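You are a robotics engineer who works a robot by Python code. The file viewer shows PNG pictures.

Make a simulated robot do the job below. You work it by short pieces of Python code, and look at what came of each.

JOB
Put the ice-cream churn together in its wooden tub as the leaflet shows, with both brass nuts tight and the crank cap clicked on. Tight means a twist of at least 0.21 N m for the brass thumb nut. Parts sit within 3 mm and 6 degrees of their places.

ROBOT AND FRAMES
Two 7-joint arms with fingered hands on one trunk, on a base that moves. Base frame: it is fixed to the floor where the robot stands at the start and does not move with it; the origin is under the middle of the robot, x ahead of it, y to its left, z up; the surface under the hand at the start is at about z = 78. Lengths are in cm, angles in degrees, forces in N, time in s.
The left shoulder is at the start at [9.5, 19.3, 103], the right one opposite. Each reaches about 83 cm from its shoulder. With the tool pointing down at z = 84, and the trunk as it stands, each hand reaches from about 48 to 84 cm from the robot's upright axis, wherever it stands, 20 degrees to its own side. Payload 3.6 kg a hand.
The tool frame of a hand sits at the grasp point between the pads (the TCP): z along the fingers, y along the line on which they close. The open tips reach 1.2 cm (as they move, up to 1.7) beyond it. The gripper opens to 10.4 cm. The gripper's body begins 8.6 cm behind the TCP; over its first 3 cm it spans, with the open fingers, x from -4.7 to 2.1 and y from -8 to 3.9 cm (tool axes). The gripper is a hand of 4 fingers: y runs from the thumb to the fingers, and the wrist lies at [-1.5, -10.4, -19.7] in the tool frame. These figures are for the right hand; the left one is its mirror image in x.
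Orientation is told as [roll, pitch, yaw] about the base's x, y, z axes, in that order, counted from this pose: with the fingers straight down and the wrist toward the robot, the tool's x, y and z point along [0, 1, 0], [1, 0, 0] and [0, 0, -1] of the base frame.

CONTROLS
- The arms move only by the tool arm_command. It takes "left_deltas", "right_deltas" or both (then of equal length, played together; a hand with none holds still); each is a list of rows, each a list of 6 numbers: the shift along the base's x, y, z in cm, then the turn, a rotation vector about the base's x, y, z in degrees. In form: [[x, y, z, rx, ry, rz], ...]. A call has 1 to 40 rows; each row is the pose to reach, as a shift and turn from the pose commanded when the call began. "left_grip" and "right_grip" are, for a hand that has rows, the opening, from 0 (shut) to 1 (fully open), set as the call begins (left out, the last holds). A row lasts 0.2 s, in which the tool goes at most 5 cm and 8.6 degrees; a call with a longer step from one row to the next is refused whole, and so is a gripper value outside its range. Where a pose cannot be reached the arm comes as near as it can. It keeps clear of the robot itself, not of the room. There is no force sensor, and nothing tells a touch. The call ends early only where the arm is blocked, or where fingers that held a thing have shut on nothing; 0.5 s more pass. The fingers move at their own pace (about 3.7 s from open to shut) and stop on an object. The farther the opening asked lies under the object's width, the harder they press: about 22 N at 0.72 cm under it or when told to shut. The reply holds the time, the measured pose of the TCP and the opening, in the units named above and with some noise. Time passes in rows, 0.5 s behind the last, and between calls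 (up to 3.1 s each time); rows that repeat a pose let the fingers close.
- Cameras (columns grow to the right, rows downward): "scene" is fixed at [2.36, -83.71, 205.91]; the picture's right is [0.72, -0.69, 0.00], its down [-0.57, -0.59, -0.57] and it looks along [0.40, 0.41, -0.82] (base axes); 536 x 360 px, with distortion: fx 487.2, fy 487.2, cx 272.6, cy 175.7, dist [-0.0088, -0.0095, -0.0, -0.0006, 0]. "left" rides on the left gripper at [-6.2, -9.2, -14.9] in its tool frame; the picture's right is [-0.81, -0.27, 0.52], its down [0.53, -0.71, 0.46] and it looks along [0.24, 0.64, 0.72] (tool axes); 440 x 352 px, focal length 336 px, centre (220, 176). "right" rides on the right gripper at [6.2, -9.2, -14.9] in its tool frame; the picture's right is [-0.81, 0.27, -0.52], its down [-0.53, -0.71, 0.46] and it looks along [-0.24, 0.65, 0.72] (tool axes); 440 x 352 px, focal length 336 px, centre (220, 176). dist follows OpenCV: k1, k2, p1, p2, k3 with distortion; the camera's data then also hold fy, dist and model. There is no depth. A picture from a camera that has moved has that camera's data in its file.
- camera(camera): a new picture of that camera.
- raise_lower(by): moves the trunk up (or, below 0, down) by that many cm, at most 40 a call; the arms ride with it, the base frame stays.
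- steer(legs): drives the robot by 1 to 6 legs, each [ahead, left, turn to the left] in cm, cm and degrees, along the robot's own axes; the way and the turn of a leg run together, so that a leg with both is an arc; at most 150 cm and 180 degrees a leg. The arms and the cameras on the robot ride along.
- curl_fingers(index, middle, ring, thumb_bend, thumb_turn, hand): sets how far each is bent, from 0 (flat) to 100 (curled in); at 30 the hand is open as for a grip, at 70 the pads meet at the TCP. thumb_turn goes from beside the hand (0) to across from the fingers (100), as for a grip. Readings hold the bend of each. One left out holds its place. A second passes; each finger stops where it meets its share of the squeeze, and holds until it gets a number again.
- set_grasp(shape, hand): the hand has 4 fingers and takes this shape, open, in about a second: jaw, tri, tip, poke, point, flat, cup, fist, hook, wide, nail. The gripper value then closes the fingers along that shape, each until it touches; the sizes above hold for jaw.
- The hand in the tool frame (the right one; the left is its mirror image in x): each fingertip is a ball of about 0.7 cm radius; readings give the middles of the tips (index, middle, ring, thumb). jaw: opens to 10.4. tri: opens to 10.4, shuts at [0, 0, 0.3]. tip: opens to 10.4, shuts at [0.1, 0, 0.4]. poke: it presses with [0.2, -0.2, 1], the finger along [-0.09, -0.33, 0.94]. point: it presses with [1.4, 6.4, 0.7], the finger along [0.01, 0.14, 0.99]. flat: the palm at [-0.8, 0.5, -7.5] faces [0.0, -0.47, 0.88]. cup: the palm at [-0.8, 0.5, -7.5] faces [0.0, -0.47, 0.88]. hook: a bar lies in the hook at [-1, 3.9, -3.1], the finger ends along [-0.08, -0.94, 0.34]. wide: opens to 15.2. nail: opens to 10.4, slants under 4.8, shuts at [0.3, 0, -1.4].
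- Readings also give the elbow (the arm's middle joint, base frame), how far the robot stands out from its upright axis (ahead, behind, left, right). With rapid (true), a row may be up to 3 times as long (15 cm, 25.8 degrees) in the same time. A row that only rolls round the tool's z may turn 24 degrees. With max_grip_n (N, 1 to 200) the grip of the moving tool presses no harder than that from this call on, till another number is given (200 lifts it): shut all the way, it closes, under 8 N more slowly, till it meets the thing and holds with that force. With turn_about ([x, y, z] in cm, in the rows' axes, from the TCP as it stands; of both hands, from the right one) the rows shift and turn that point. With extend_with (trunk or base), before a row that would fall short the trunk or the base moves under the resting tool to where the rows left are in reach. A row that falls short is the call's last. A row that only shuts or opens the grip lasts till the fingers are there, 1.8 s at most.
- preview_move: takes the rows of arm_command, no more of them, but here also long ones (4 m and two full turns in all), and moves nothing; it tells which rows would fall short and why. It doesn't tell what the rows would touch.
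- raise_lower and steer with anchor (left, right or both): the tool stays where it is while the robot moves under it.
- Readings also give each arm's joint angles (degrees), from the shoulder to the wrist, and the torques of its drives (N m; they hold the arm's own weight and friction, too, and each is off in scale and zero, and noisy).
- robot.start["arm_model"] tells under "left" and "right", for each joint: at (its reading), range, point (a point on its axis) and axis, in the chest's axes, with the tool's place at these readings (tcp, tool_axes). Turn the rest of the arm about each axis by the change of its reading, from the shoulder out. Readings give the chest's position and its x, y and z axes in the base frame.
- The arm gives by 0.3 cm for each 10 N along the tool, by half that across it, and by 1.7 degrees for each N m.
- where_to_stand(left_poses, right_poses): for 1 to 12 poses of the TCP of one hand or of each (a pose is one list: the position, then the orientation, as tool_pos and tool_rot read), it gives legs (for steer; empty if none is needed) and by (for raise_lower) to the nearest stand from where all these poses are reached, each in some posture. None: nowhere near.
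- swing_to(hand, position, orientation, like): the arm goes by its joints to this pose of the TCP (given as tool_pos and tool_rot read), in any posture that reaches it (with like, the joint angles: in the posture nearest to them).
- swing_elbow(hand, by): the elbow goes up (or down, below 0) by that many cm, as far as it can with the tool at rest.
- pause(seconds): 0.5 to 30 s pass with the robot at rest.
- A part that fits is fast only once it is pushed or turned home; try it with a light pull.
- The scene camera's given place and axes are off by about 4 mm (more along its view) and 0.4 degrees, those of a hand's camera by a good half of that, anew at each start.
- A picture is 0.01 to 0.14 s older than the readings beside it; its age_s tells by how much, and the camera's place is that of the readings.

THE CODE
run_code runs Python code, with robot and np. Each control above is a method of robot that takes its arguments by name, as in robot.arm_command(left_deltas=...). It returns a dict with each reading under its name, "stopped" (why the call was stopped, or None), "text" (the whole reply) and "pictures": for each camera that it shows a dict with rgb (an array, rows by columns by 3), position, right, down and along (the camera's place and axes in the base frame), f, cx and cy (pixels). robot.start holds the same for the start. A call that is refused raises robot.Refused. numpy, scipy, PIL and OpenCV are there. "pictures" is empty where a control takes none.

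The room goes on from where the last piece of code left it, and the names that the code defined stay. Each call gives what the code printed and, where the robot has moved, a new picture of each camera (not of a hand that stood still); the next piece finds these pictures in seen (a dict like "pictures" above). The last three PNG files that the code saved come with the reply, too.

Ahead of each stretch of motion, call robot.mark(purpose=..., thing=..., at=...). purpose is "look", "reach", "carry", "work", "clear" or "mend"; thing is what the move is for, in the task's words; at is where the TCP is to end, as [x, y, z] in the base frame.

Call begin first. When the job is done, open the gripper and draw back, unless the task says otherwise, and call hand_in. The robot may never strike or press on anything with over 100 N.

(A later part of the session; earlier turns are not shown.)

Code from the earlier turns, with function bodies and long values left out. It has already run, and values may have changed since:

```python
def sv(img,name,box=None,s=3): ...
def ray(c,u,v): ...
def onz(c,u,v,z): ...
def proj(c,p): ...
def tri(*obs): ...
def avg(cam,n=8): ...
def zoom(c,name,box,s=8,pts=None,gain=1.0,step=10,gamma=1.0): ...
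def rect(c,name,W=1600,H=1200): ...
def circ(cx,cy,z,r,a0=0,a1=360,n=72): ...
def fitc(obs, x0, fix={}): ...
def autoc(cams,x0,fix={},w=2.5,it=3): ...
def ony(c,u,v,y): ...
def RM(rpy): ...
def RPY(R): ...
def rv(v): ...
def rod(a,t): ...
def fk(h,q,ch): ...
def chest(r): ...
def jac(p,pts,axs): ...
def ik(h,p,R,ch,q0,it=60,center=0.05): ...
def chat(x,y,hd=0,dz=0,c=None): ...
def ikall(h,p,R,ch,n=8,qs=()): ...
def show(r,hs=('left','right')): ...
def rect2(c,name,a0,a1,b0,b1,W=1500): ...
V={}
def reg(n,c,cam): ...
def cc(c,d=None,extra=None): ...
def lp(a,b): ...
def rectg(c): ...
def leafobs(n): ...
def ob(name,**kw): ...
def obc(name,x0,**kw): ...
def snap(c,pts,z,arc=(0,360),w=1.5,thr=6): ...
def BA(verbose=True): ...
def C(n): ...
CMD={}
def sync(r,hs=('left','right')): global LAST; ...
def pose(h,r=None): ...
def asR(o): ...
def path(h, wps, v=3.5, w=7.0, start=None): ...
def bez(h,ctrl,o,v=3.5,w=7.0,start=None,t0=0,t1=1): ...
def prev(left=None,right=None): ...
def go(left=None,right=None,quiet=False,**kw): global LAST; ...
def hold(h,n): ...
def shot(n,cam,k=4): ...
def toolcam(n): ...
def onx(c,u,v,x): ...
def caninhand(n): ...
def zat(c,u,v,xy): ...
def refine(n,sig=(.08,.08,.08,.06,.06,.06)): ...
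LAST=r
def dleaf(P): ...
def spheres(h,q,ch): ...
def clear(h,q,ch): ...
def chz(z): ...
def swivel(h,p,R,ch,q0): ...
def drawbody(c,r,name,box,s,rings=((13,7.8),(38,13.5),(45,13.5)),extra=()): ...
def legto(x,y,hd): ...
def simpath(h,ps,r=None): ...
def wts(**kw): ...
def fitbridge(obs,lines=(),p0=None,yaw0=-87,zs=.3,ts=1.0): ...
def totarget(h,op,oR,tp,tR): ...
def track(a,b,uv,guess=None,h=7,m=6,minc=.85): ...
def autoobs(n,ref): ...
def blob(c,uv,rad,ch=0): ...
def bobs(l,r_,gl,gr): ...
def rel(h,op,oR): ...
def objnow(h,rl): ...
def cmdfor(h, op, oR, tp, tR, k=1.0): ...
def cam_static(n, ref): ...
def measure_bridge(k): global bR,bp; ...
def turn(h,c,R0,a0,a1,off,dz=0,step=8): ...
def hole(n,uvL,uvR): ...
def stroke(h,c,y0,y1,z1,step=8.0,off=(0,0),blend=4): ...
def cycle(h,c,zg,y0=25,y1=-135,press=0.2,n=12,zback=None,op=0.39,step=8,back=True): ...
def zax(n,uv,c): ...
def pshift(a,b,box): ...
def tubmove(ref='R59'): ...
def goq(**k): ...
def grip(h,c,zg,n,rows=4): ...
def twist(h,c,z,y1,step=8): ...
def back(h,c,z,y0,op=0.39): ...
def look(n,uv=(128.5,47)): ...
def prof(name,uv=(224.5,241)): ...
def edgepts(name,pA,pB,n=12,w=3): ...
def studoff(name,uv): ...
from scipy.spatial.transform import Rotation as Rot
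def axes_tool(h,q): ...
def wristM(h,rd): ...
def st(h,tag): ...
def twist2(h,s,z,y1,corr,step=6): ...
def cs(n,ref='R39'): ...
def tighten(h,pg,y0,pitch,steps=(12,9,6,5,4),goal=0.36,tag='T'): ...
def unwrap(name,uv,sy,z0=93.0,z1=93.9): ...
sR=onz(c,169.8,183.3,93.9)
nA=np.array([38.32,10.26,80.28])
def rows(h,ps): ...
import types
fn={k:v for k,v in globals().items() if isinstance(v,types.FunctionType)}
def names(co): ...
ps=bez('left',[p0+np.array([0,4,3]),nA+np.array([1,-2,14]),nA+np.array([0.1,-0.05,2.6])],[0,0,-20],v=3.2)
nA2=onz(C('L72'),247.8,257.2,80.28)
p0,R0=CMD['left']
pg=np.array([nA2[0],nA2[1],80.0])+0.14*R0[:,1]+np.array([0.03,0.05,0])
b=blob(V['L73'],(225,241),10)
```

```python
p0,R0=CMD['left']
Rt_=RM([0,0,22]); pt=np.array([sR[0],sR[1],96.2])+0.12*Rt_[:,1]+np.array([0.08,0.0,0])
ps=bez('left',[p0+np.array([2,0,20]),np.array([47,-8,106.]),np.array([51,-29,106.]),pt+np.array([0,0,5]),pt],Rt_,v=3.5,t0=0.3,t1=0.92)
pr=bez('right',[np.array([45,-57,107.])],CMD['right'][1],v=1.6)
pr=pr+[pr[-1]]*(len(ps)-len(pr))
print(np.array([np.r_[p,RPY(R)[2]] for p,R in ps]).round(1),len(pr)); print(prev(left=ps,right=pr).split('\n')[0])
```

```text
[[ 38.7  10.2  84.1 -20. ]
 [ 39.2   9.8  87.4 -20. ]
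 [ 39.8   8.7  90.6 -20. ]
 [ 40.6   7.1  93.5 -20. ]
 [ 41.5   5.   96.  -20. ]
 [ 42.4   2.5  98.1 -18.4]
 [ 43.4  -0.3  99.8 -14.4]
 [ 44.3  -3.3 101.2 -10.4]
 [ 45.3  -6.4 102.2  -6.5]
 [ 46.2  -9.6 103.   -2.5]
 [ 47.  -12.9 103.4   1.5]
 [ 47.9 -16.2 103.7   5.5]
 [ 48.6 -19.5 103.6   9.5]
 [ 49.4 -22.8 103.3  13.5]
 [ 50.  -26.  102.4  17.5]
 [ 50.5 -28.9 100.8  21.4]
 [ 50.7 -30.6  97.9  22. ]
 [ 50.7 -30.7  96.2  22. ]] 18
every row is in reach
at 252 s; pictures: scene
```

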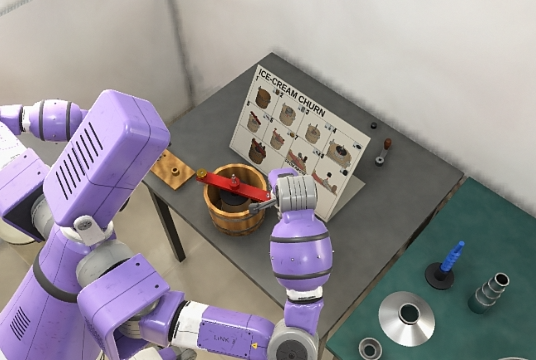

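```python
robot.mark(purpose="carry",thing="second brass nut",at=[50.6,-30.7,94.4])
r=go(left=ps,right=pr)
shot('L74','left');shot('R74','right')
b=blob(V['L74'],(225,241),10); print(b,onz(C('L74'),*b,pose('left')[0][2]+0.05))
zoom(V['L74'],'a.png',(180,190,300,310),7,gamma=0.8,pts=[proj(C('L74'),np.array([sR[0],sR[1],92.7]))])
q=proj(C('R74'),sR); print(q)
zoom(V['R74'],'b.png',(int(q[0])-45,max(0,int(q[1])-50),int(q[0])+45,max(0,int(q[1])-50)+85),10,gamma=0.8,pts=[q])
```

```text
t 256.2 stopped None base [-1.69, -21.42, 0.1] chest [4.28, -21.72, 113.52] [0.8551, -0.0021, -0.5184]
  left [50.3, -30.72, 96.25] [-0.2, 0.3, 22.1] open 1.86 q [139.4, 0.6, -103.1, 91.7, 73.8, -90.8, 113.0] 
     tq [13.66, 1.7, 9.16, -2.46, -0.43, -0.12, 0.11] elbow [35.78, -4.93, 121.86] 
     tips [[-0.73, 1.57, 0.39], [0.87, 1.61, 0.4], [2.54, -0.39, -6.67], [-0.05, -1.91, 0.34]] [63.0, 64.0, 100.0, 62.0, 100.0]
  right [45.18, -57.19, 106.95] [-0.1, 0.0, 54.6] open 5.27 q [103.1, 74.8, -40.3, 94.3, 109.0, -91.6, -31.6] 
     tq [9.25, 3.83, 6.78, 0.79, 0.45, 0.6, 0.1] elbow [16.02, -70.61, 111.13] 
     tips [[0.8, 3.3, 0.46], [-0.88, 3.34, 0.42], [-2.47, -0.71, -5.61], [-0.01, -3.34, 0.33]] [50.0, 50.0, 95.0, 50.0, 100.0]
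  err left [-0.42  0.02  0.05] [-0.3  0.2  0.1] open 1.86
  err right [ 0.18 -0.19 -0.05] [0. 0. 0.] open 5.27
[224.28 240.11] [ 50.35 -30.8   96.3 ]
[144.84  60.59]
at 256 s; pictures: scene, right, left, a.png, b.png
```

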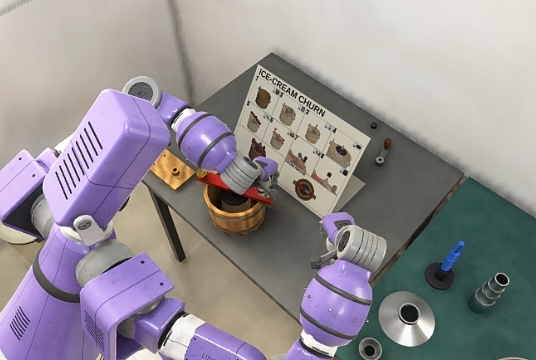

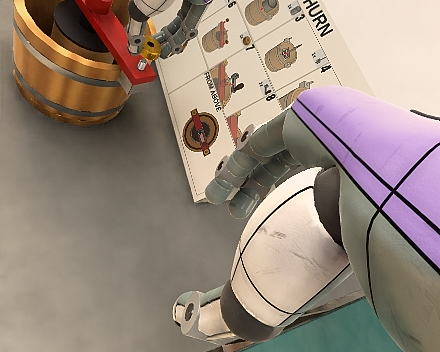

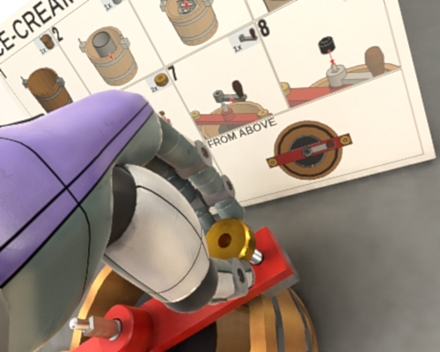

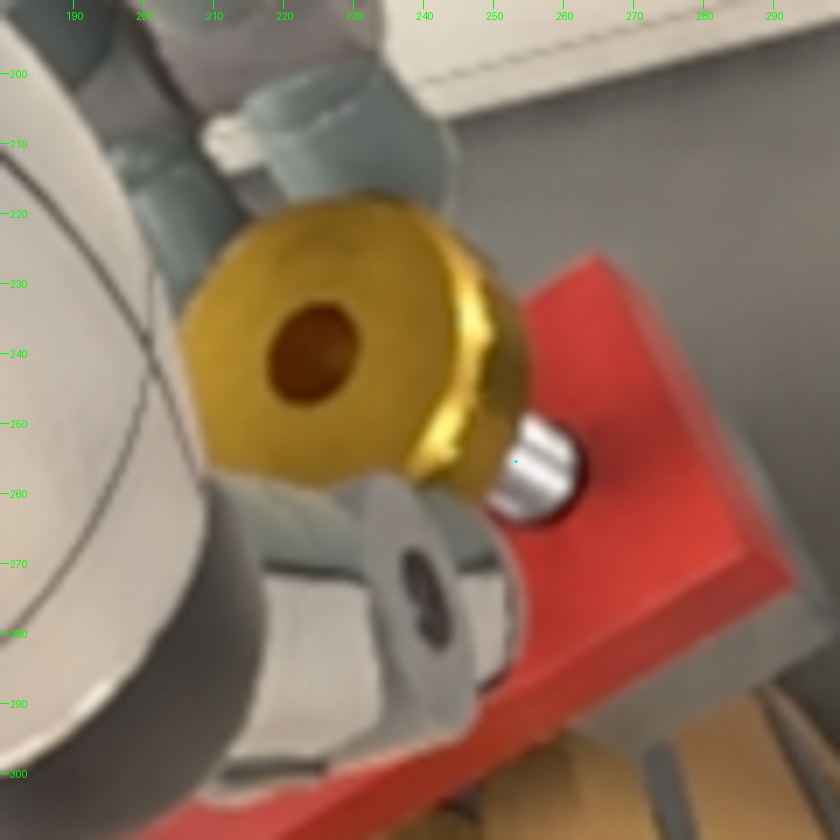

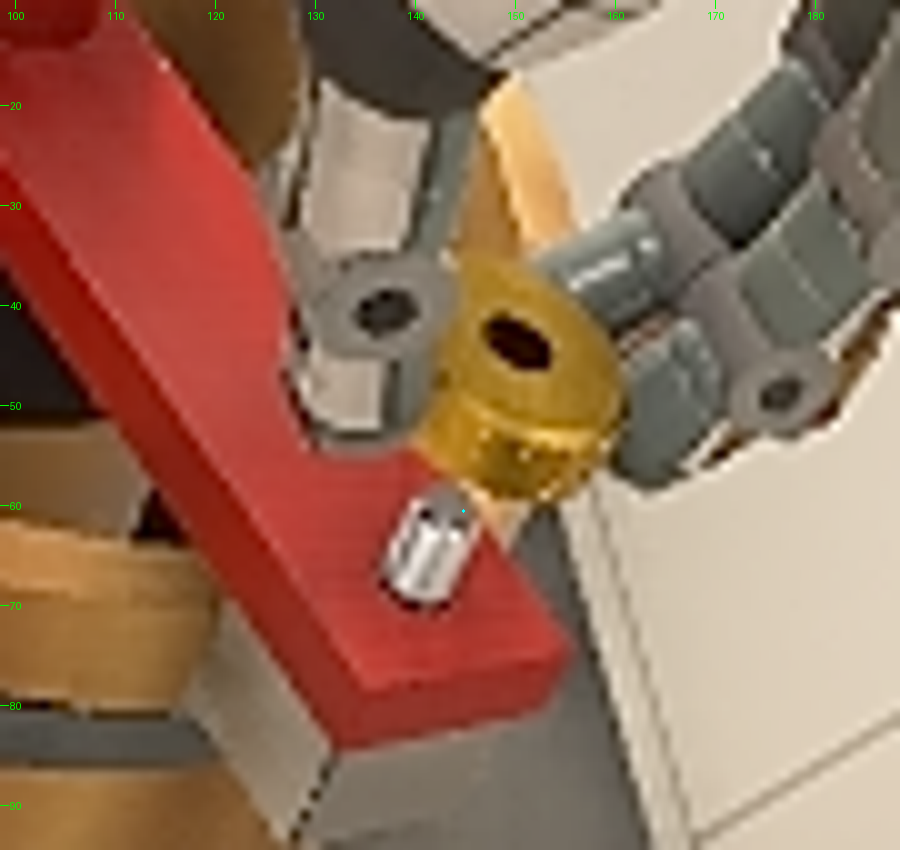

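```python
bR=blob(V['R74'],(150.3,43.6),5); print(bR)
Hn=tri((C('L74'),224.28,240.11),(C('R74'),*bR)); Sb=tri((C('L74'),255.3,256.7),(C('R74'),140.5,67.0))
print(Hn,Sb,Sb[0]-Hn[0])
for zz in (96.3,96.4):
  print(onz(C('L74'),255.3,256.7,92.7)-onz(C('L74'),224.28,240.11,zz), onz(C('R74'),140.5,67.0,92.7)-onz(C('R74'),*bR,zz), onz(C('R74'),143.6,59.9,93.9)-onz(C('R74'),*bR,zz))
c=C('L74'); S=onz(c,255.3,256.7,92.7)
zoom(V['L74'],'a.png',(235,235,275,275),18,pts=[proj(c,p) for p in circ(S[0],S[1],92.7,0.5,n=24)])
c=C('R74'); S=onz(c,140.5,67,92.7)
zoom(V['R74'],'b.png',(128,50,156,78),24,pts=[proj(c,p) for p in circ(S[0],S[1],92.7,0.5,n=24)]+[proj(c,p) for p in circ(S[0],S[1],93.9,0.29,n=16)])
```

```text
[150.25  43.83]
(array([ 50.13, -31.05,  96.72]), [0.05, 0.05]) (array([ 50.29, -31.07,  93.02]), [0.03, 0.03]) [ 0.16 -0.03 -3.7 ]
[ 0.08 -0.12 -3.6 ] [ 0.1  -0.19 -3.6 ] [ 0.06 -0.18 -2.4 ]
[ 0.13 -0.06 -3.7 ] [ 0.16 -0.07 -3.7 ] [ 0.12 -0.06 -2.5 ]
at 256 s; pictures: a.png, b.png
```

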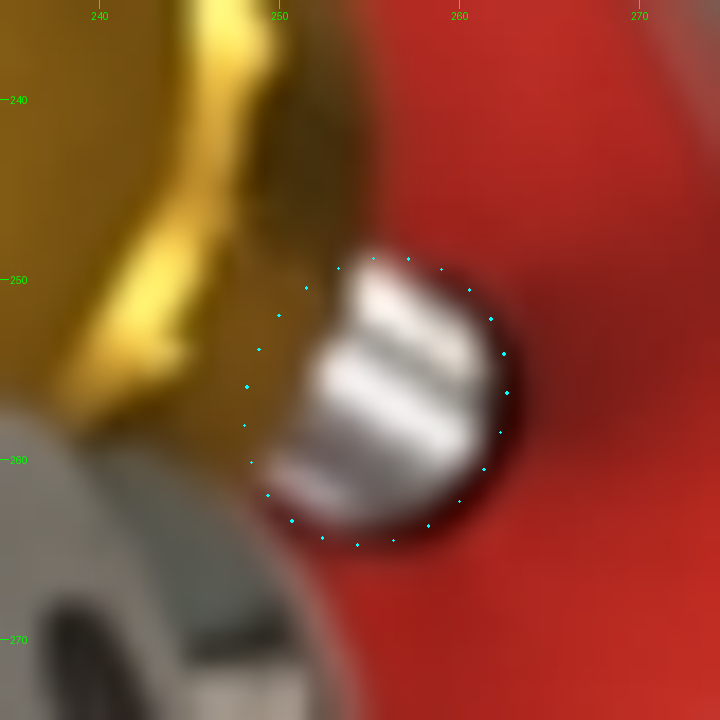

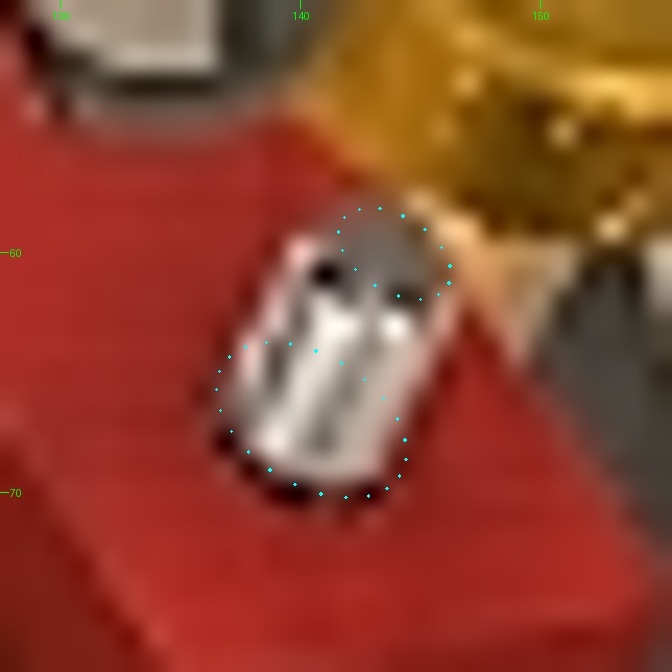

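```python
p0,R0=CMD['left']
r=go(left=path('left',[(p0+np.array([0.12,-0.06,-1.05]),None,0.4)]),quiet=True)
def cs2(n,ref='R74'):
    s1,_=pshift(V[ref],V[n],(225,5,320,80)); s2,_=pshift(V[ref],V[n],(170,85,240,150))
    s=(s1+s2)/2; c=dict(C(ref)); c['cx']+=s[0]; c['cy']+=s[1]; c['rgb']=V[n]['rgb']; return c
shot('L75','left');shot('R75','right')
c=cs2('R75'); bR=blob(V['R75'],(148,50.5),5); bL=blob(V['L75'],(225,241),10); print(bR,bL,pose('left')[0])
zt=96.4+(pose('left')[0][2]-96.25)
print(zt,onz(C('R74'),143.4,60.0,93.9)-onz(c,*bR,zt))
zoom(V['L75'],'a.png',(180,190,300,310),7,gamma=0.8)
zoom(V['R75'],'b.png',(105,15,185,90),11,gamma=0.8)
```

```text
err left [-0.09  0.14  0.14] [-0.26  0.11  0.1 ] open 1.86
[149.54  50.99] [224.33 240.09] [ 50.75 -30.66  95.29]
95.44000000000001 [-0.19 -0.02 -1.54]
at 257 s; pictures: scene, left, a.png, b.png
```

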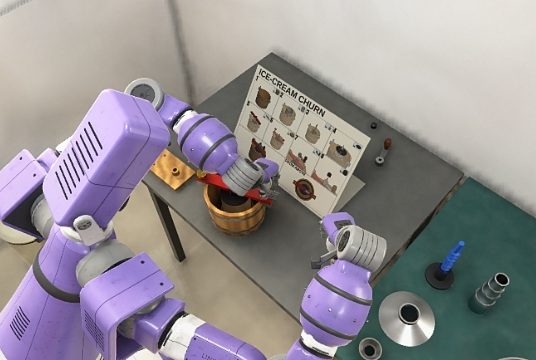

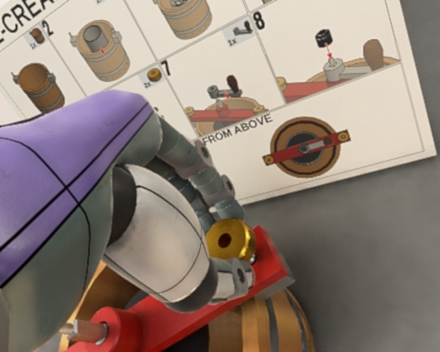

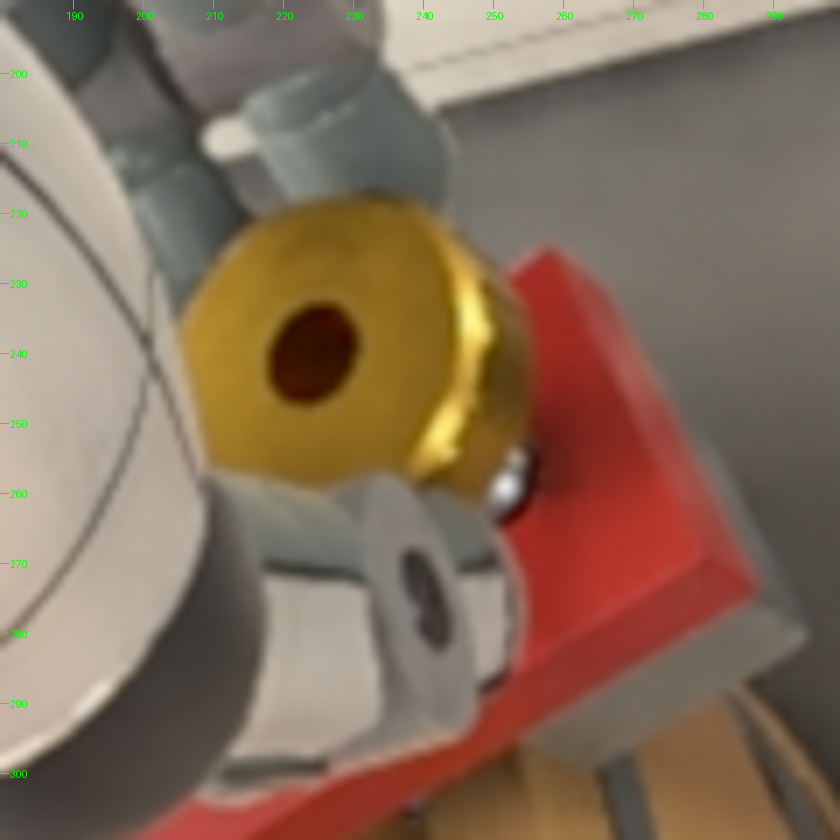

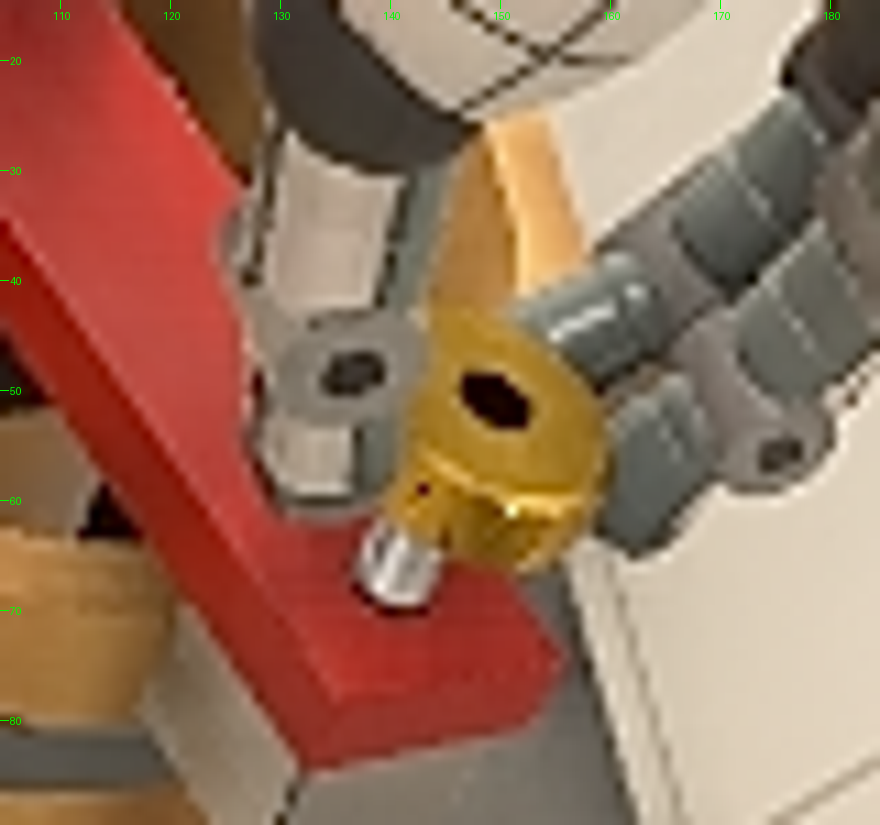

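```python
SRtop=onz(C('R74'),143.4,60.0,93.9)
def chk(n,uv):
    shot('L%d'%n,'left');shot('R%d'%n,'right')
    c=cs2('R%d'%n); bR=blob(V['R%d'%n],uv,5); bL=blob(V['L%d'%n],(225,241),10)
    zt=96.4+(pose('left')[0][2]-96.25); d=SRtop-onz(c,*bR,zt)
    best=min(((round(float(np.linalg.norm(proj(c,np.array([SRtop[0],SRtop[1],z]))-bR)),2),round(float(z),2)) for z in np.arange(93,96,0.01)))
    print(bR,bL,pose('left')[0],'zt %.2f'%zt,'off',d[:2].round(2),'on axis',best); return d,bR
p0,R0=CMD['left']
goq(left=[(p0+np.array([-0.15,-0.04,-0.08]),R0),(p0+np.array([-0.15,-0.04,-0.2]),R0)]); st('left','low')
d,bR=chk(76,(148.3,52))
if np.linalg.norm(d[:2])<0.11:
    p0,R0=CMD['left']
    goq(left=path('left',[(p0+np.array([0,0,-0.8]),None,0.2)])); st('left','low')
    d,bR=chk(77,(146,56))
    zoom(V['L77'],'a.png',(180,190,300,310),7,gamma=0.8)
    zoom(V['R77'],'b.png',(105,15,185,90),11,gamma=0.8)
```

```text
low yaw 22 p [ 50.54 -30.85  95.05] perr [-0.15 -0.01  0.1 ] yawerr 0.10 M [-0.4  -0.06  0.03] along 0.03 tq [13.0, 1.46, 8.77, -2.99] open 1.86
[148.68  52.41] [224.22 240.01] [ 50.54 -30.85  95.05] zt 95.20 off [-0.18 -0.05] on axis (1.25, 95.26)
at 258 s; pictures: scene
```

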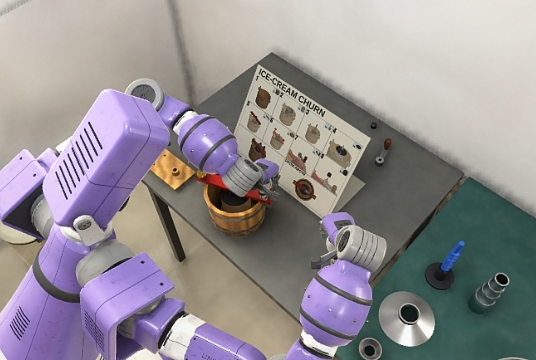

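```python
for n in ('R75','R76'):
    print(n,pshift(V['R74'],V[n],(225,5,320,80))[0],pshift(V['R74'],V[n],(170,85,240,150))[0],pshift(V['R74'],V[n],(110,68,160,110))[0],pshift(V['R74'],V[n],(20,40,110,125))[0])
zoom(V['L74'],'a.png',(230,210,310,300),10,gamma=0.8)
zoom(V['L76'],'b.png',(230,210,310,300),10,gamma=0.8)
zoom(V['R76'],'c.png',(120,35,170,90),16,gamma=0.8)
```

```text
R75 [0.01 0.38] [-0.   -0.12] [0.07 0.44] [-0.04 -0.03]
R76 [-0.01  0.48] [ 0.04 -0.02] [0.02 0.46] [0.03 0.06]
at 258 s; pictures: a.png, b.png, c.png
```

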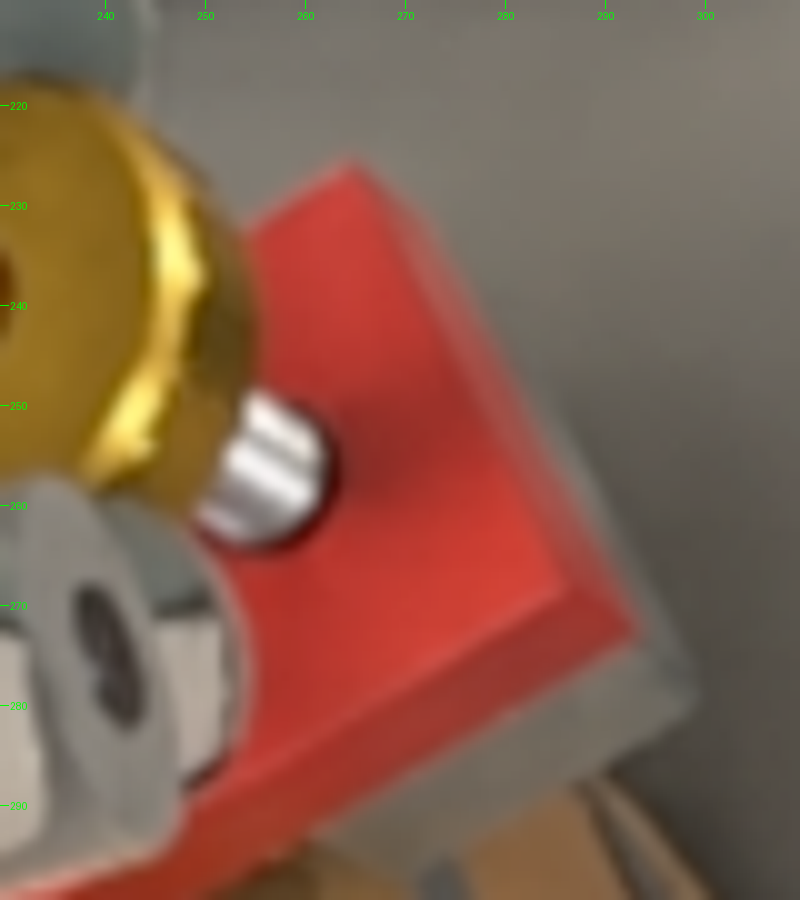

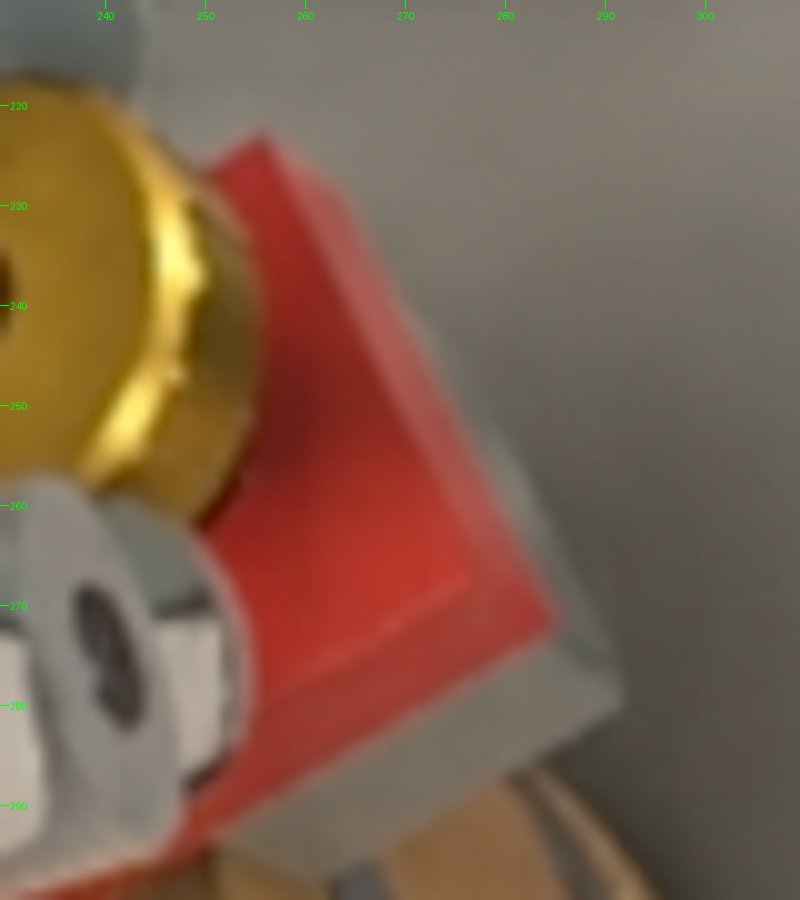

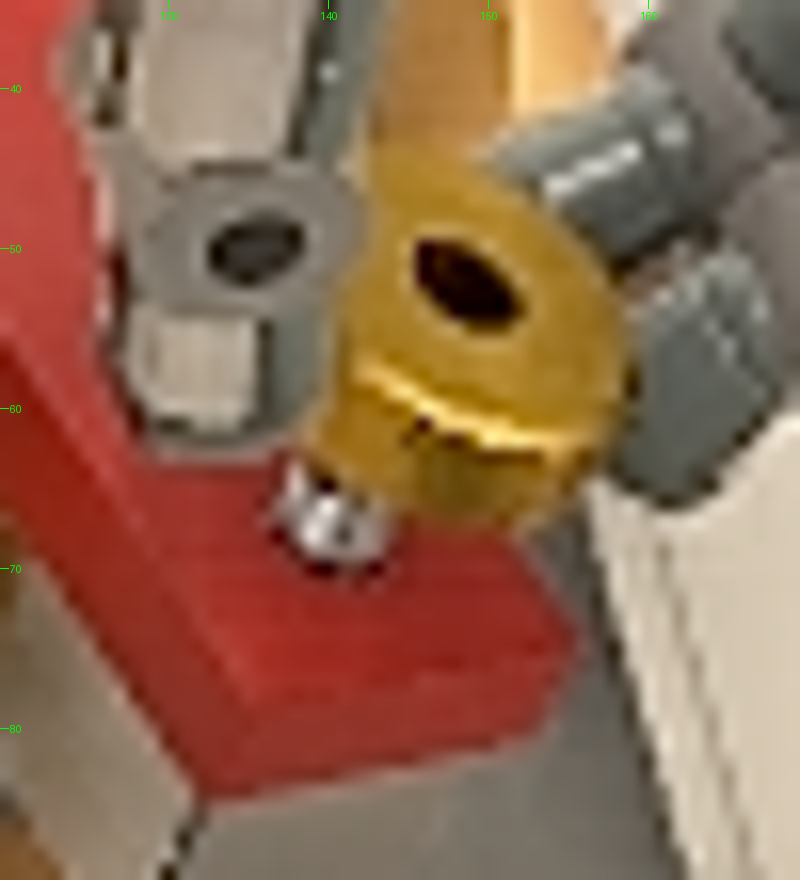

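```python
c4,c6=C('L74'),C('L76')
S4=onz(c4,255.3,256.7,92.7)
for uv4,uv6,z in (((264.8,224.9),(256,222.4),92.7),((293,272.7),(285.3,271.8),91.7)):
    K4=onz(c4,*uv4,z);K6=onz(c6,*uv6,z)
    for zt in (95.2,95.3):
        print((K6+S4-K4-onz(c6,224.22,240.01,zt)).round(2))
```

```text
[-0.15 -0.03 -2.5 ]
[-0.1   0.03 -2.6 ]
[-0.12 -0.05 -2.5 ]
[-0.08  0.01 -2.6 ]
at 258 s; pictures: none, as the robot has not moved
```

```python
p0,R0=CMD['left']
goq(left=[(p0+np.array([-0.17,-0.02,z]),R0) for z in (0,-0.1,-0.25,-0.45,-0.65,-0.8)]); st('left','low')
d,bR=chk(77,(146,56))
zoom(V['L77'],'a.png',(180,190,300,310),7,gamma=0.8)
zoom(V['R77'],'b.png',(120,35,170,90),14,gamma=0.8)
```

```text
low yaw 22 p [ 50.44 -30.82  94.29] perr [-0.08  0.04  0.14] yawerr 0.20 M [-0.05 -0.12  0.02] along -0.04 tq [11.61, 0.16, 8.34, -1.38] open 1.85
[145.94  56.47] [223.76 240.5 ] [ 50.44 -30.82  94.29] zt 94.44 off [-0.14 -0.15] on axis (0.48, 94.58)
at 259 s; pictures: scene, left, a.png, b.png
```

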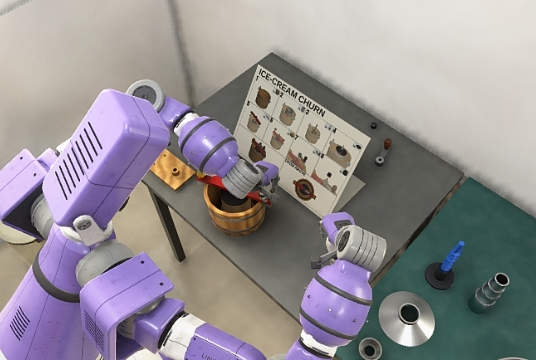

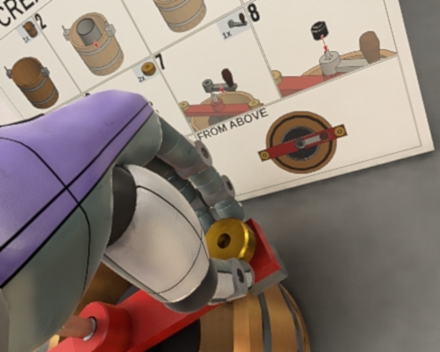

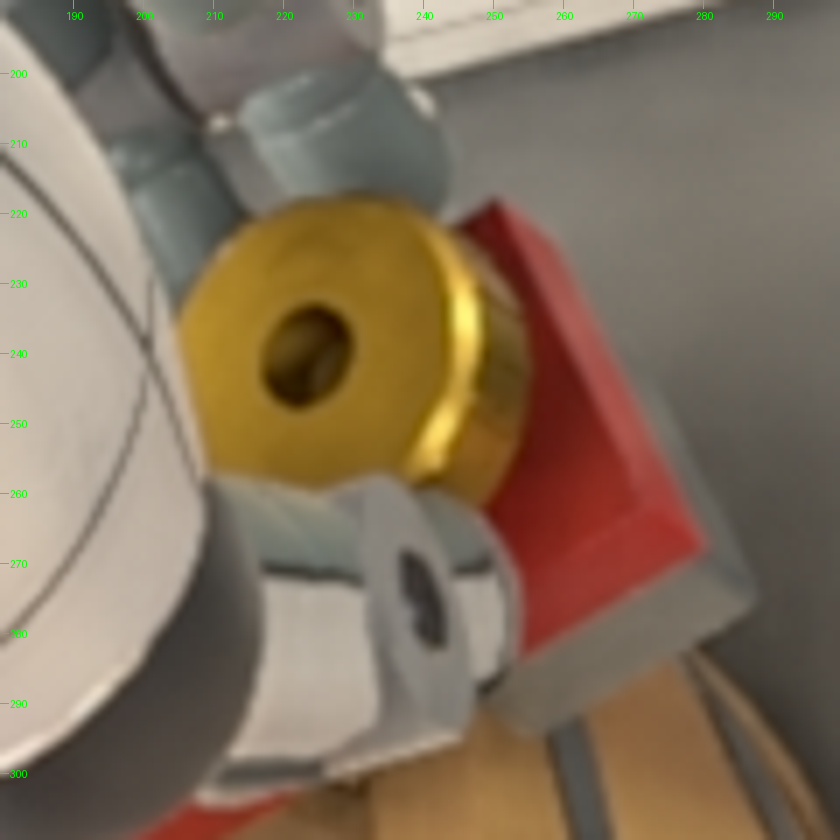

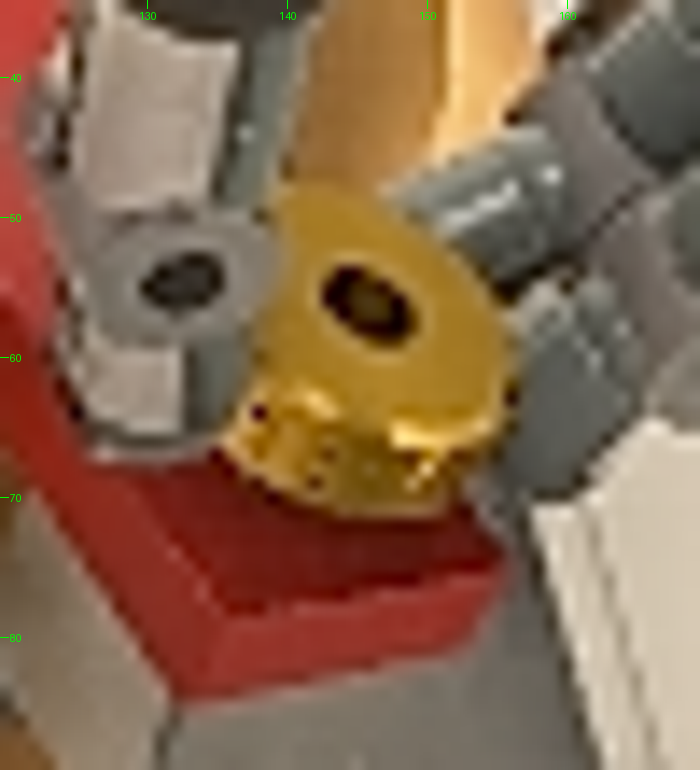

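```python
cR=np.array([50.5,-30.82])
ps=stroke('left',cR,22,-150,93.98)
ps=[(np.array([p[0],p[1],min(p[2],94.05)]),R) for p,R in ps]
print(prev(left=ps).split('\n')[0])
robot.mark(purpose="work",thing="second brass nut",at=[50.5,-30.82,94.2])
goq(left=ps); st('left','twist'); print(LAST['left_joint angles'])
pv=prev(left=[(np.array([cR[0],cR[1],94.2]),RM([0,0,y])) for y in np.linspace(-150,50,12)]); print(pv.split('\n')[0])
back('left',cR,94.2,50 if pv.startswith('every') else 25)
show(LAST,('left',))
shot('L78','left'); prof('L77'); prof('L78')
b=blob(V['L78'],(225,241),10); print(b,onz(C('L78'),*b,94.47))
zoom(V['L78'],'a.png',(190,195,280,290),9,gamma=0.8)
```

```text
every row is in reach
twist yaw -150 p [ 50.33 -30.84  94.34] perr [-0.17 -0.02  0.36] yawerr 0.00 M [-0.56 -0.32  0.14] along 0.01 tq [14.1, -0.71, 4.3, 0.84] open 1.99
[120.6, -8.8, -82.1, 32.1, 119.1, -104.1, -103.6]
left hand would fall short: row 11, 12 (row 11: joint 6 at its end (1 is at the shoulder); short by 0.2 cm and 169.0 degrees; another posture of the arm reaches the last pose; with extend_with the robot looks for a place from which the rows are in reach)
back yaw 25 p [ 50.41 -30.76  94.52] perr [-0.09  0.06  0.32] yawerr 0.10 M [-0.29 -0.03 -0.  ] along 0.00 tq [13.28, 1.44, 9.25, -2.12] open 4.02
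t 267.9 stopped None base [-1.69, -21.42, 0.1] chest [4.27, -21.73, 113.47] [0.8549, -0.0021, -0.5189]
  left [50.41, -30.76, 94.52] [0.1, -0.1, 25.1] open 4.02 q [137.7, -0.9, -104.6, 90.5, 73.0, -91.4, 116.3] 
     tq [13.28, 1.44, 9.25, -2.12, -0.27, -0.11, 0.02] elbow [35.93, -5.93, 120.04] 
     tips [[-0.92, 2.71, 0.39], [0.91, 2.74, 0.25], [2.54, -0.62, -5.46], [-0.06, -2.91, 0.22]] [54.0, 55.0, 95.0, 54.0, 100.0]
L77 gap px 7.64 px/cm 10.5 -> 0.73 cm
L78 gap px 7.25 px/cm 10.4 -> 0.69 cm
[225.05 239.21] [ 50.53 -30.92  94.47]
at 268 s; pictures: scene, left, a.png
```

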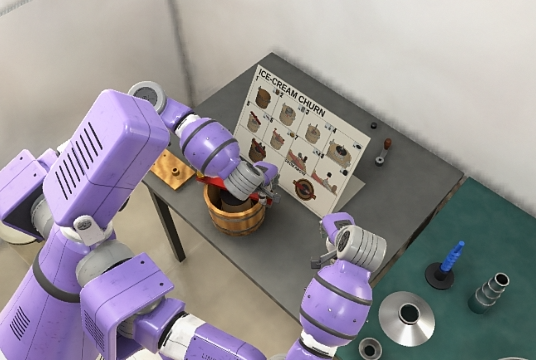

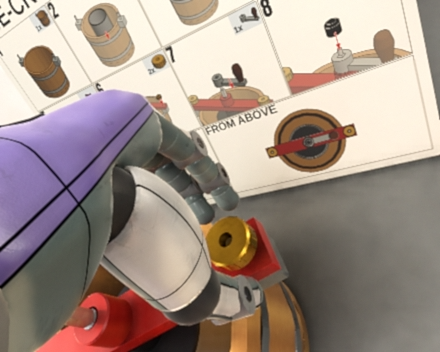

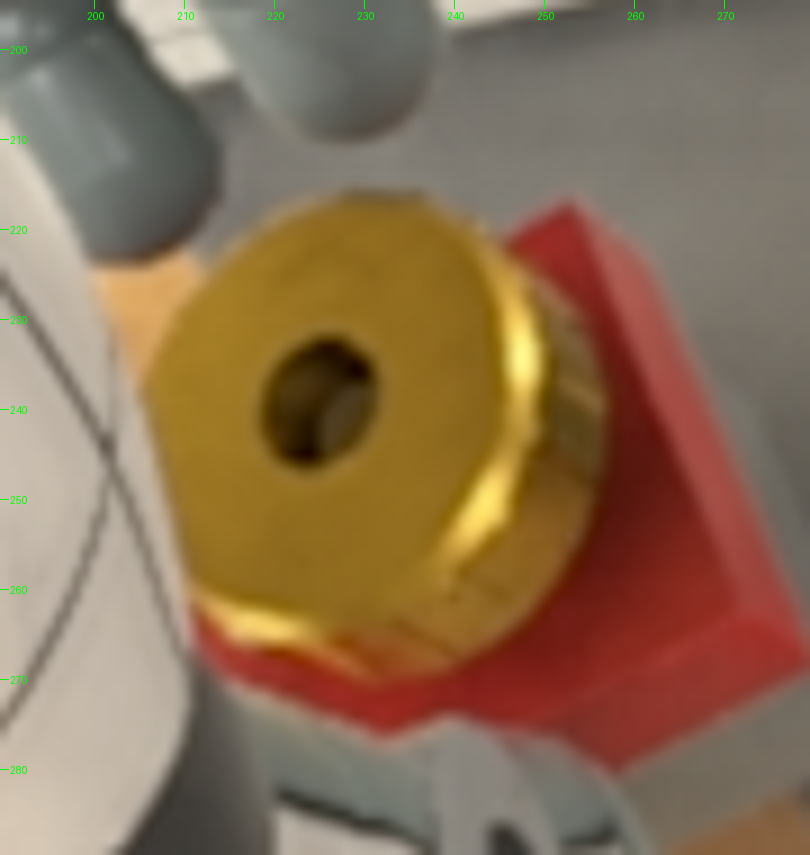

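```python
def rows(h,ps):
    p0,R0=CMD[h]; out=[]; last=np.zeros(3)
    for p,R in ps:
        v=np.degrees(Rot.from_matrix(R@R0.T).as_rotvec()); n=np.linalg.norm(v)
        if n>1e-6:
            alt=v*(n-360)/n
            if np.linalg.norm(alt-last)<np.linalg.norm(v-last): v=alt
        last=v; out.append([float(x) for x in np.r_[np.asarray(p,float)-p0,v]])
    return out
robot.mark(purpose="work",thing="second brass nut",at=[50.55,-30.85,94.1])
cR=np.array([50.56,-30.85])
ztop=94.48
for i in range(3):
    zg=max(93.85,ztop-0.25)
    grip('left',cR,zg,9,rows=3)
    twist('left',cR,zg-0.13,-148); 
    d,_=pshift(V['R74'],robot.camera(camera='right')['pictures']['right'],(20,40,110,125)); print('tub',d.round(2),LAST['left_fingertips'][3])
    if np.linalg.norm(d)>1.5 or LAST['left_fingertips'][3][1]>-1.4: break
    ztop-=0.08
    pv=prev(left=[(np.array([cR[0],cR[1],94.2]),RM([0,0,y])) for y in np.linspace(-148,52,12)]); print(pv.split('\n')[0])
    back('left',cR,max(93.88,ztop-0.25),52 if pv.startswith('every') else 25)
    n='L%d'%(79+i); shot(n,'left'); prof(n)
    b=blob(V[n],(225,241),10); print(b,onz(C(n),*b,ztop))
show(LAST,('left',))
zoom(V[n],'a.png',(190,195,280,290),9,gamma=0.8)
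```

```text
grip yaw 25 p [ 50.41 -30.85  94.32] perr [-0.15  0.    0.09] yawerr 0.00 M [-0.13 -0.05  0.02] along 0.01 tq [13.45, 0.62, 9.84, -1.85] open 2.01
twist yaw -148 p [ 50.3  -30.91  94.14] perr [-0.26 -0.06  0.04] yawerr -0.20 M [-0.13 -0.09  0.02] along -0.02 tq [15.63, 0.23, 4.28, 0.54] open 1.89
tub [0.16 0.03] [-0.02, -1.98, 0.27]
every row is in reach
back yaw 52 p [ 50.47 -30.97  94.23] perr [-0.09 -0.12  0.08] yawerr 0.10 M [-0.37  0.06 -0.01] along 0.05 tq [13.43, 0.64, 8.28, -1.66] open 4.06
L79 gap px 6.28 px/cm 10.6 -> 0.59 cm
[223.42 240.22] [ 50.47 -30.93  94.4 ]
grip yaw 52 p [ 50.45 -30.88  94.15] perr [-0.11 -0.03  0.  ] yawerr 0.10 M [-0.37 -0.01 -0.07] along -0.04 tq [14.02, 0.94, 8.92, -1.58] open 2.3
twist yaw -148 p [ 50.38 -30.8   94.12] perr [-0.18  0.05  0.1 ] yawerr 0.00 M [-0.2  -0.09  0.02] along -0.01 tq [16.27, 0.0, 5.03, 0.56] open 2.29
tub [ 0.05 -0.1 ] [0.09, -1.86, 0.17]
every row is in reach
back yaw 52 p [ 50.58 -30.76  94.28] perr [0.02 0.09 0.21] yawerr 0.30 M [-0.4   0.11 -0.04] along 0.04 tq [13.22, 0.82, 8.22, -2.14] open 4.09
L80 gap px 5.97 px/cm 10.6 -> 0.56 cm
[221.42 242.02] [ 50.43 -30.89  94.32]
grip yaw 52 p [ 50.57 -30.72  94.25] perr [0.01 0.13 0.18] yawerr 0.10 M [-0.09 -0.   -0.03] along -0.03 tq [13.45, 0.53, 8.94, -1.21] open 1.89
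twist yaw -148 p [ 50.44 -30.96  94.16] perr [-0.12 -0.11  0.22] yawerr -0.20 M [-0.15 -0.14  0.08] along 0.02 tq [17.15, 1.08, 5.29, -0.32] open 1.89
tub [ 0.36 -0.3 ] [-0.08, -1.93, 0.29]
every row is in reach
back yaw 52 p [ 50.48 -30.97  94.21] perr [-0.08 -0.12  0.22] yawerr -0.10 M [-0.39  0.09 -0.06] along 0.02 tq [13.36, 0.33, 8.25, -1.61] open 4.1
L81 gap px 4.86 px/cm 10.7 -> 0.46 cm
[222.27 239.89] [ 50.55 -31.04  94.24]
t 302.1 stopped None base [-1.69, -21.43, 0.1] chest [4.37, -21.78, 113.27] [0.8544, -0.002, -0.5196]
  left [50.48, -30.97, 94.21] [-0.2, 0.3, 51.9] open 4.1 q [129.1, -8.3, -96.5, 75.0, 72.4, -110.0, 131.0] 
     tq [13.36, 0.33, 8.25, -1.61, -0.21, -0.34, -0.01] elbow [36.48, -10.08, 116.14] 
     tips [[-0.93, 2.78, 0.34], [0.87, 2.83, 0.39], [2.51, -0.73, -5.46], [0.0, -2.8, 0.32]] [54.0, 54.0, 95.0, 53.0, 100.0]
at 302 s; pictures: scene, left, a.png
```

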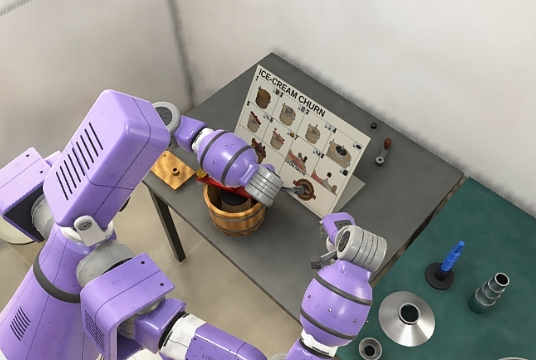

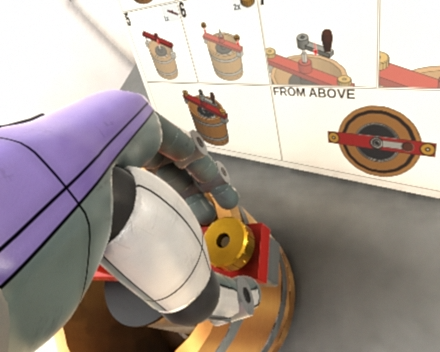

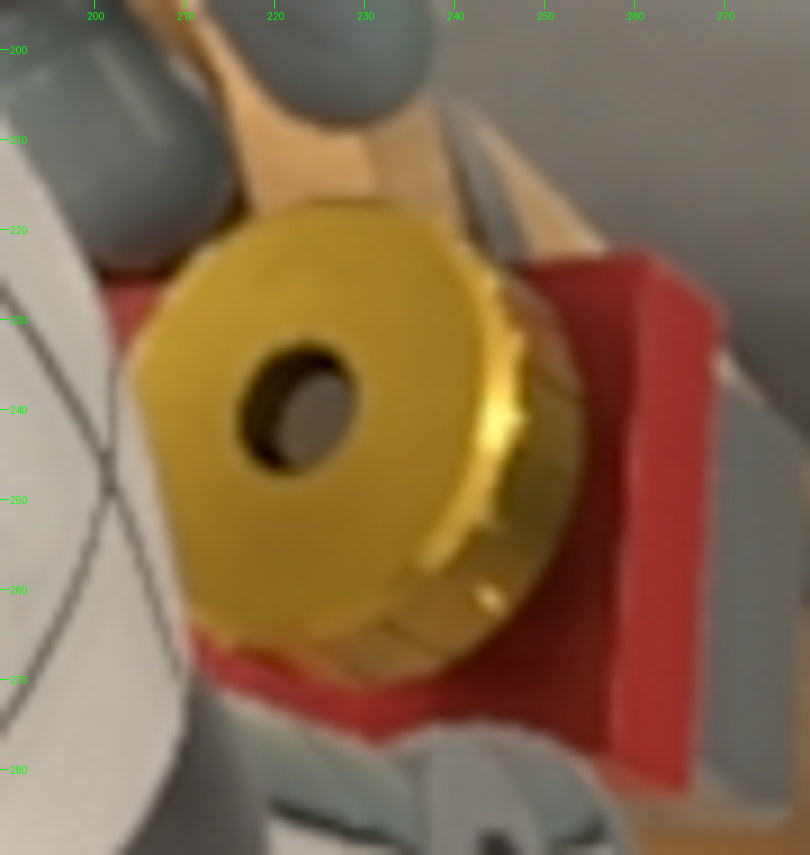

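```python
robot.mark(purpose="work",thing="second brass nut",at=[50.55,-30.85,93.95])
cR=np.array([50.57,-30.88])
for i in range(2):
    zg=max(93.85,ztop-0.27)
    grip('left',cR,zg,9,rows=3)
    twist('left',cR,max(93.8,zg-0.12),-148); 
    d,_=pshift(V['R74'],robot.camera(camera='right')['pictures']['right'],(20,40,110,125)); print('tub',d.round(2),LAST['left_fingertips'][3])
    if np.linalg.norm(d)>1.5 or LAST['left_fingertips'][3][1]>-1.4: break
    ztop-=0.08
    pv=prev(left=[(np.array([cR[0],cR[1],94.2]),RM([0,0,y])) for y in np.linspace(-148,52,12)]); print(pv.split('\n')[0])
    back('left',cR,max(93.85,ztop-0.27),52 if pv.startswith('every') else 25)
    n='L%d'%(82+i); shot(n,'left'); prof(n)
    a=studoff(n,(224,242)); print(onz(C(n),*a,93.9))
show(LAST,('left',))
zoom(V[n],'a.png',(190,195,280,290),9,gamma=0.8)
for m in ('L63','L64'): studoff(m,(225,243))
```

```text
grip yaw 52 p [ 50.46 -30.96  94.17] perr [-0.11 -0.08  0.2 ] yawerr -0.30 M [-0.29  0.01 -0.01] along 0.02 tq [13.69, 0.38, 8.93, -1.19] open 1.84
twist yaw -148 p [ 50.41 -30.82  93.9 ] perr [-0.16  0.06  0.05] yawerr 0.00 M [-0.52  0.28 -0.17] along 0.01 tq [16.49, -0.55, 5.81, 1.25] open 2.06
tub [0.1  0.08] [0.15, -1.84, 0.31]
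every row is in reach
back yaw 52 p [ 50.57 -30.94  93.97] perr [ 0.   -0.06  0.08] yawerr -0.10 M [-0.39  0.12 -0.09] along 0.00 tq [13.31, 0.88, 8.18, -1.5] open 4.02
L82 gap px 4.24 px/cm 10.8 -> 0.39 cm
L82 stud [223.05 242.87] hole [220.79 241.83] off [2.26 1.04]
[ 50.53 -30.73  93.9 ]
grip yaw 52 p [ 50.53 -30.93  93.94] perr [-0.04 -0.05  0.05] yawerr -0.10 M [-0.25  0.09 -0.06] along 0.01 tq [13.3, 0.9, 8.61, -1.2] open 2.03
twist yaw -148 p [ 50.31 -30.92  93.79] perr [-0.26 -0.04 -0.01] yawerr -0.30 M [-0.3  0.3 -0.1] along 0.07 tq [17.22, -0.55, 5.98, 0.56] open 1.93
tub [ 0.02 -0.03] [0.08, -1.94, 0.29]
every row is in reach
back yaw 52 p [ 50.32 -30.84  93.88] perr [-0.25  0.04  0.03] yawerr -0.10 M [-0.4   0.11 -0.02] along 0.06 tq [13.25, 0.81, 7.89, -1.5] open 4.09
L83 gap px 3.32 px/cm 10.9 -> 0.31 cm
L83 stud [224.13 239.48] hole [222.58 238.73] off [1.55 0.75]
[ 50.59 -30.76  93.9 ]
t 325.6 stopped None base [-1.69, -21.43, 0.1] chest [4.25, -21.78, 113.45] [0.8549, -0.0021, -0.5188]
  left [50.32, -30.84, 93.88] [-0.1, 0.2, 51.9] open 4.09 q [129.6, -8.4, -97.9, 75.2, 73.5, -108.9, 131.7] 
     tq [13.25, 0.81, 7.89, -1.5, -0.2, -0.34, -0.05] elbow [36.35, -10.02, 116.07] 
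     tips [[-0.93, 2.79, 0.48], [0.89, 2.83, 0.39], [2.43, -0.7, -5.56], [0.0, -2.78, 0.32]] [54.0, 54.0, 95.0, 54.0, 100.0]
L63 stud [225.6  243.57] hole [223.66 242.68] off [1.94 0.89]
L64 stud [227.81 243.58] hole [226.53 243.09] off [1.28 0.49]
at 326 s; pictures: scene, a.png
```

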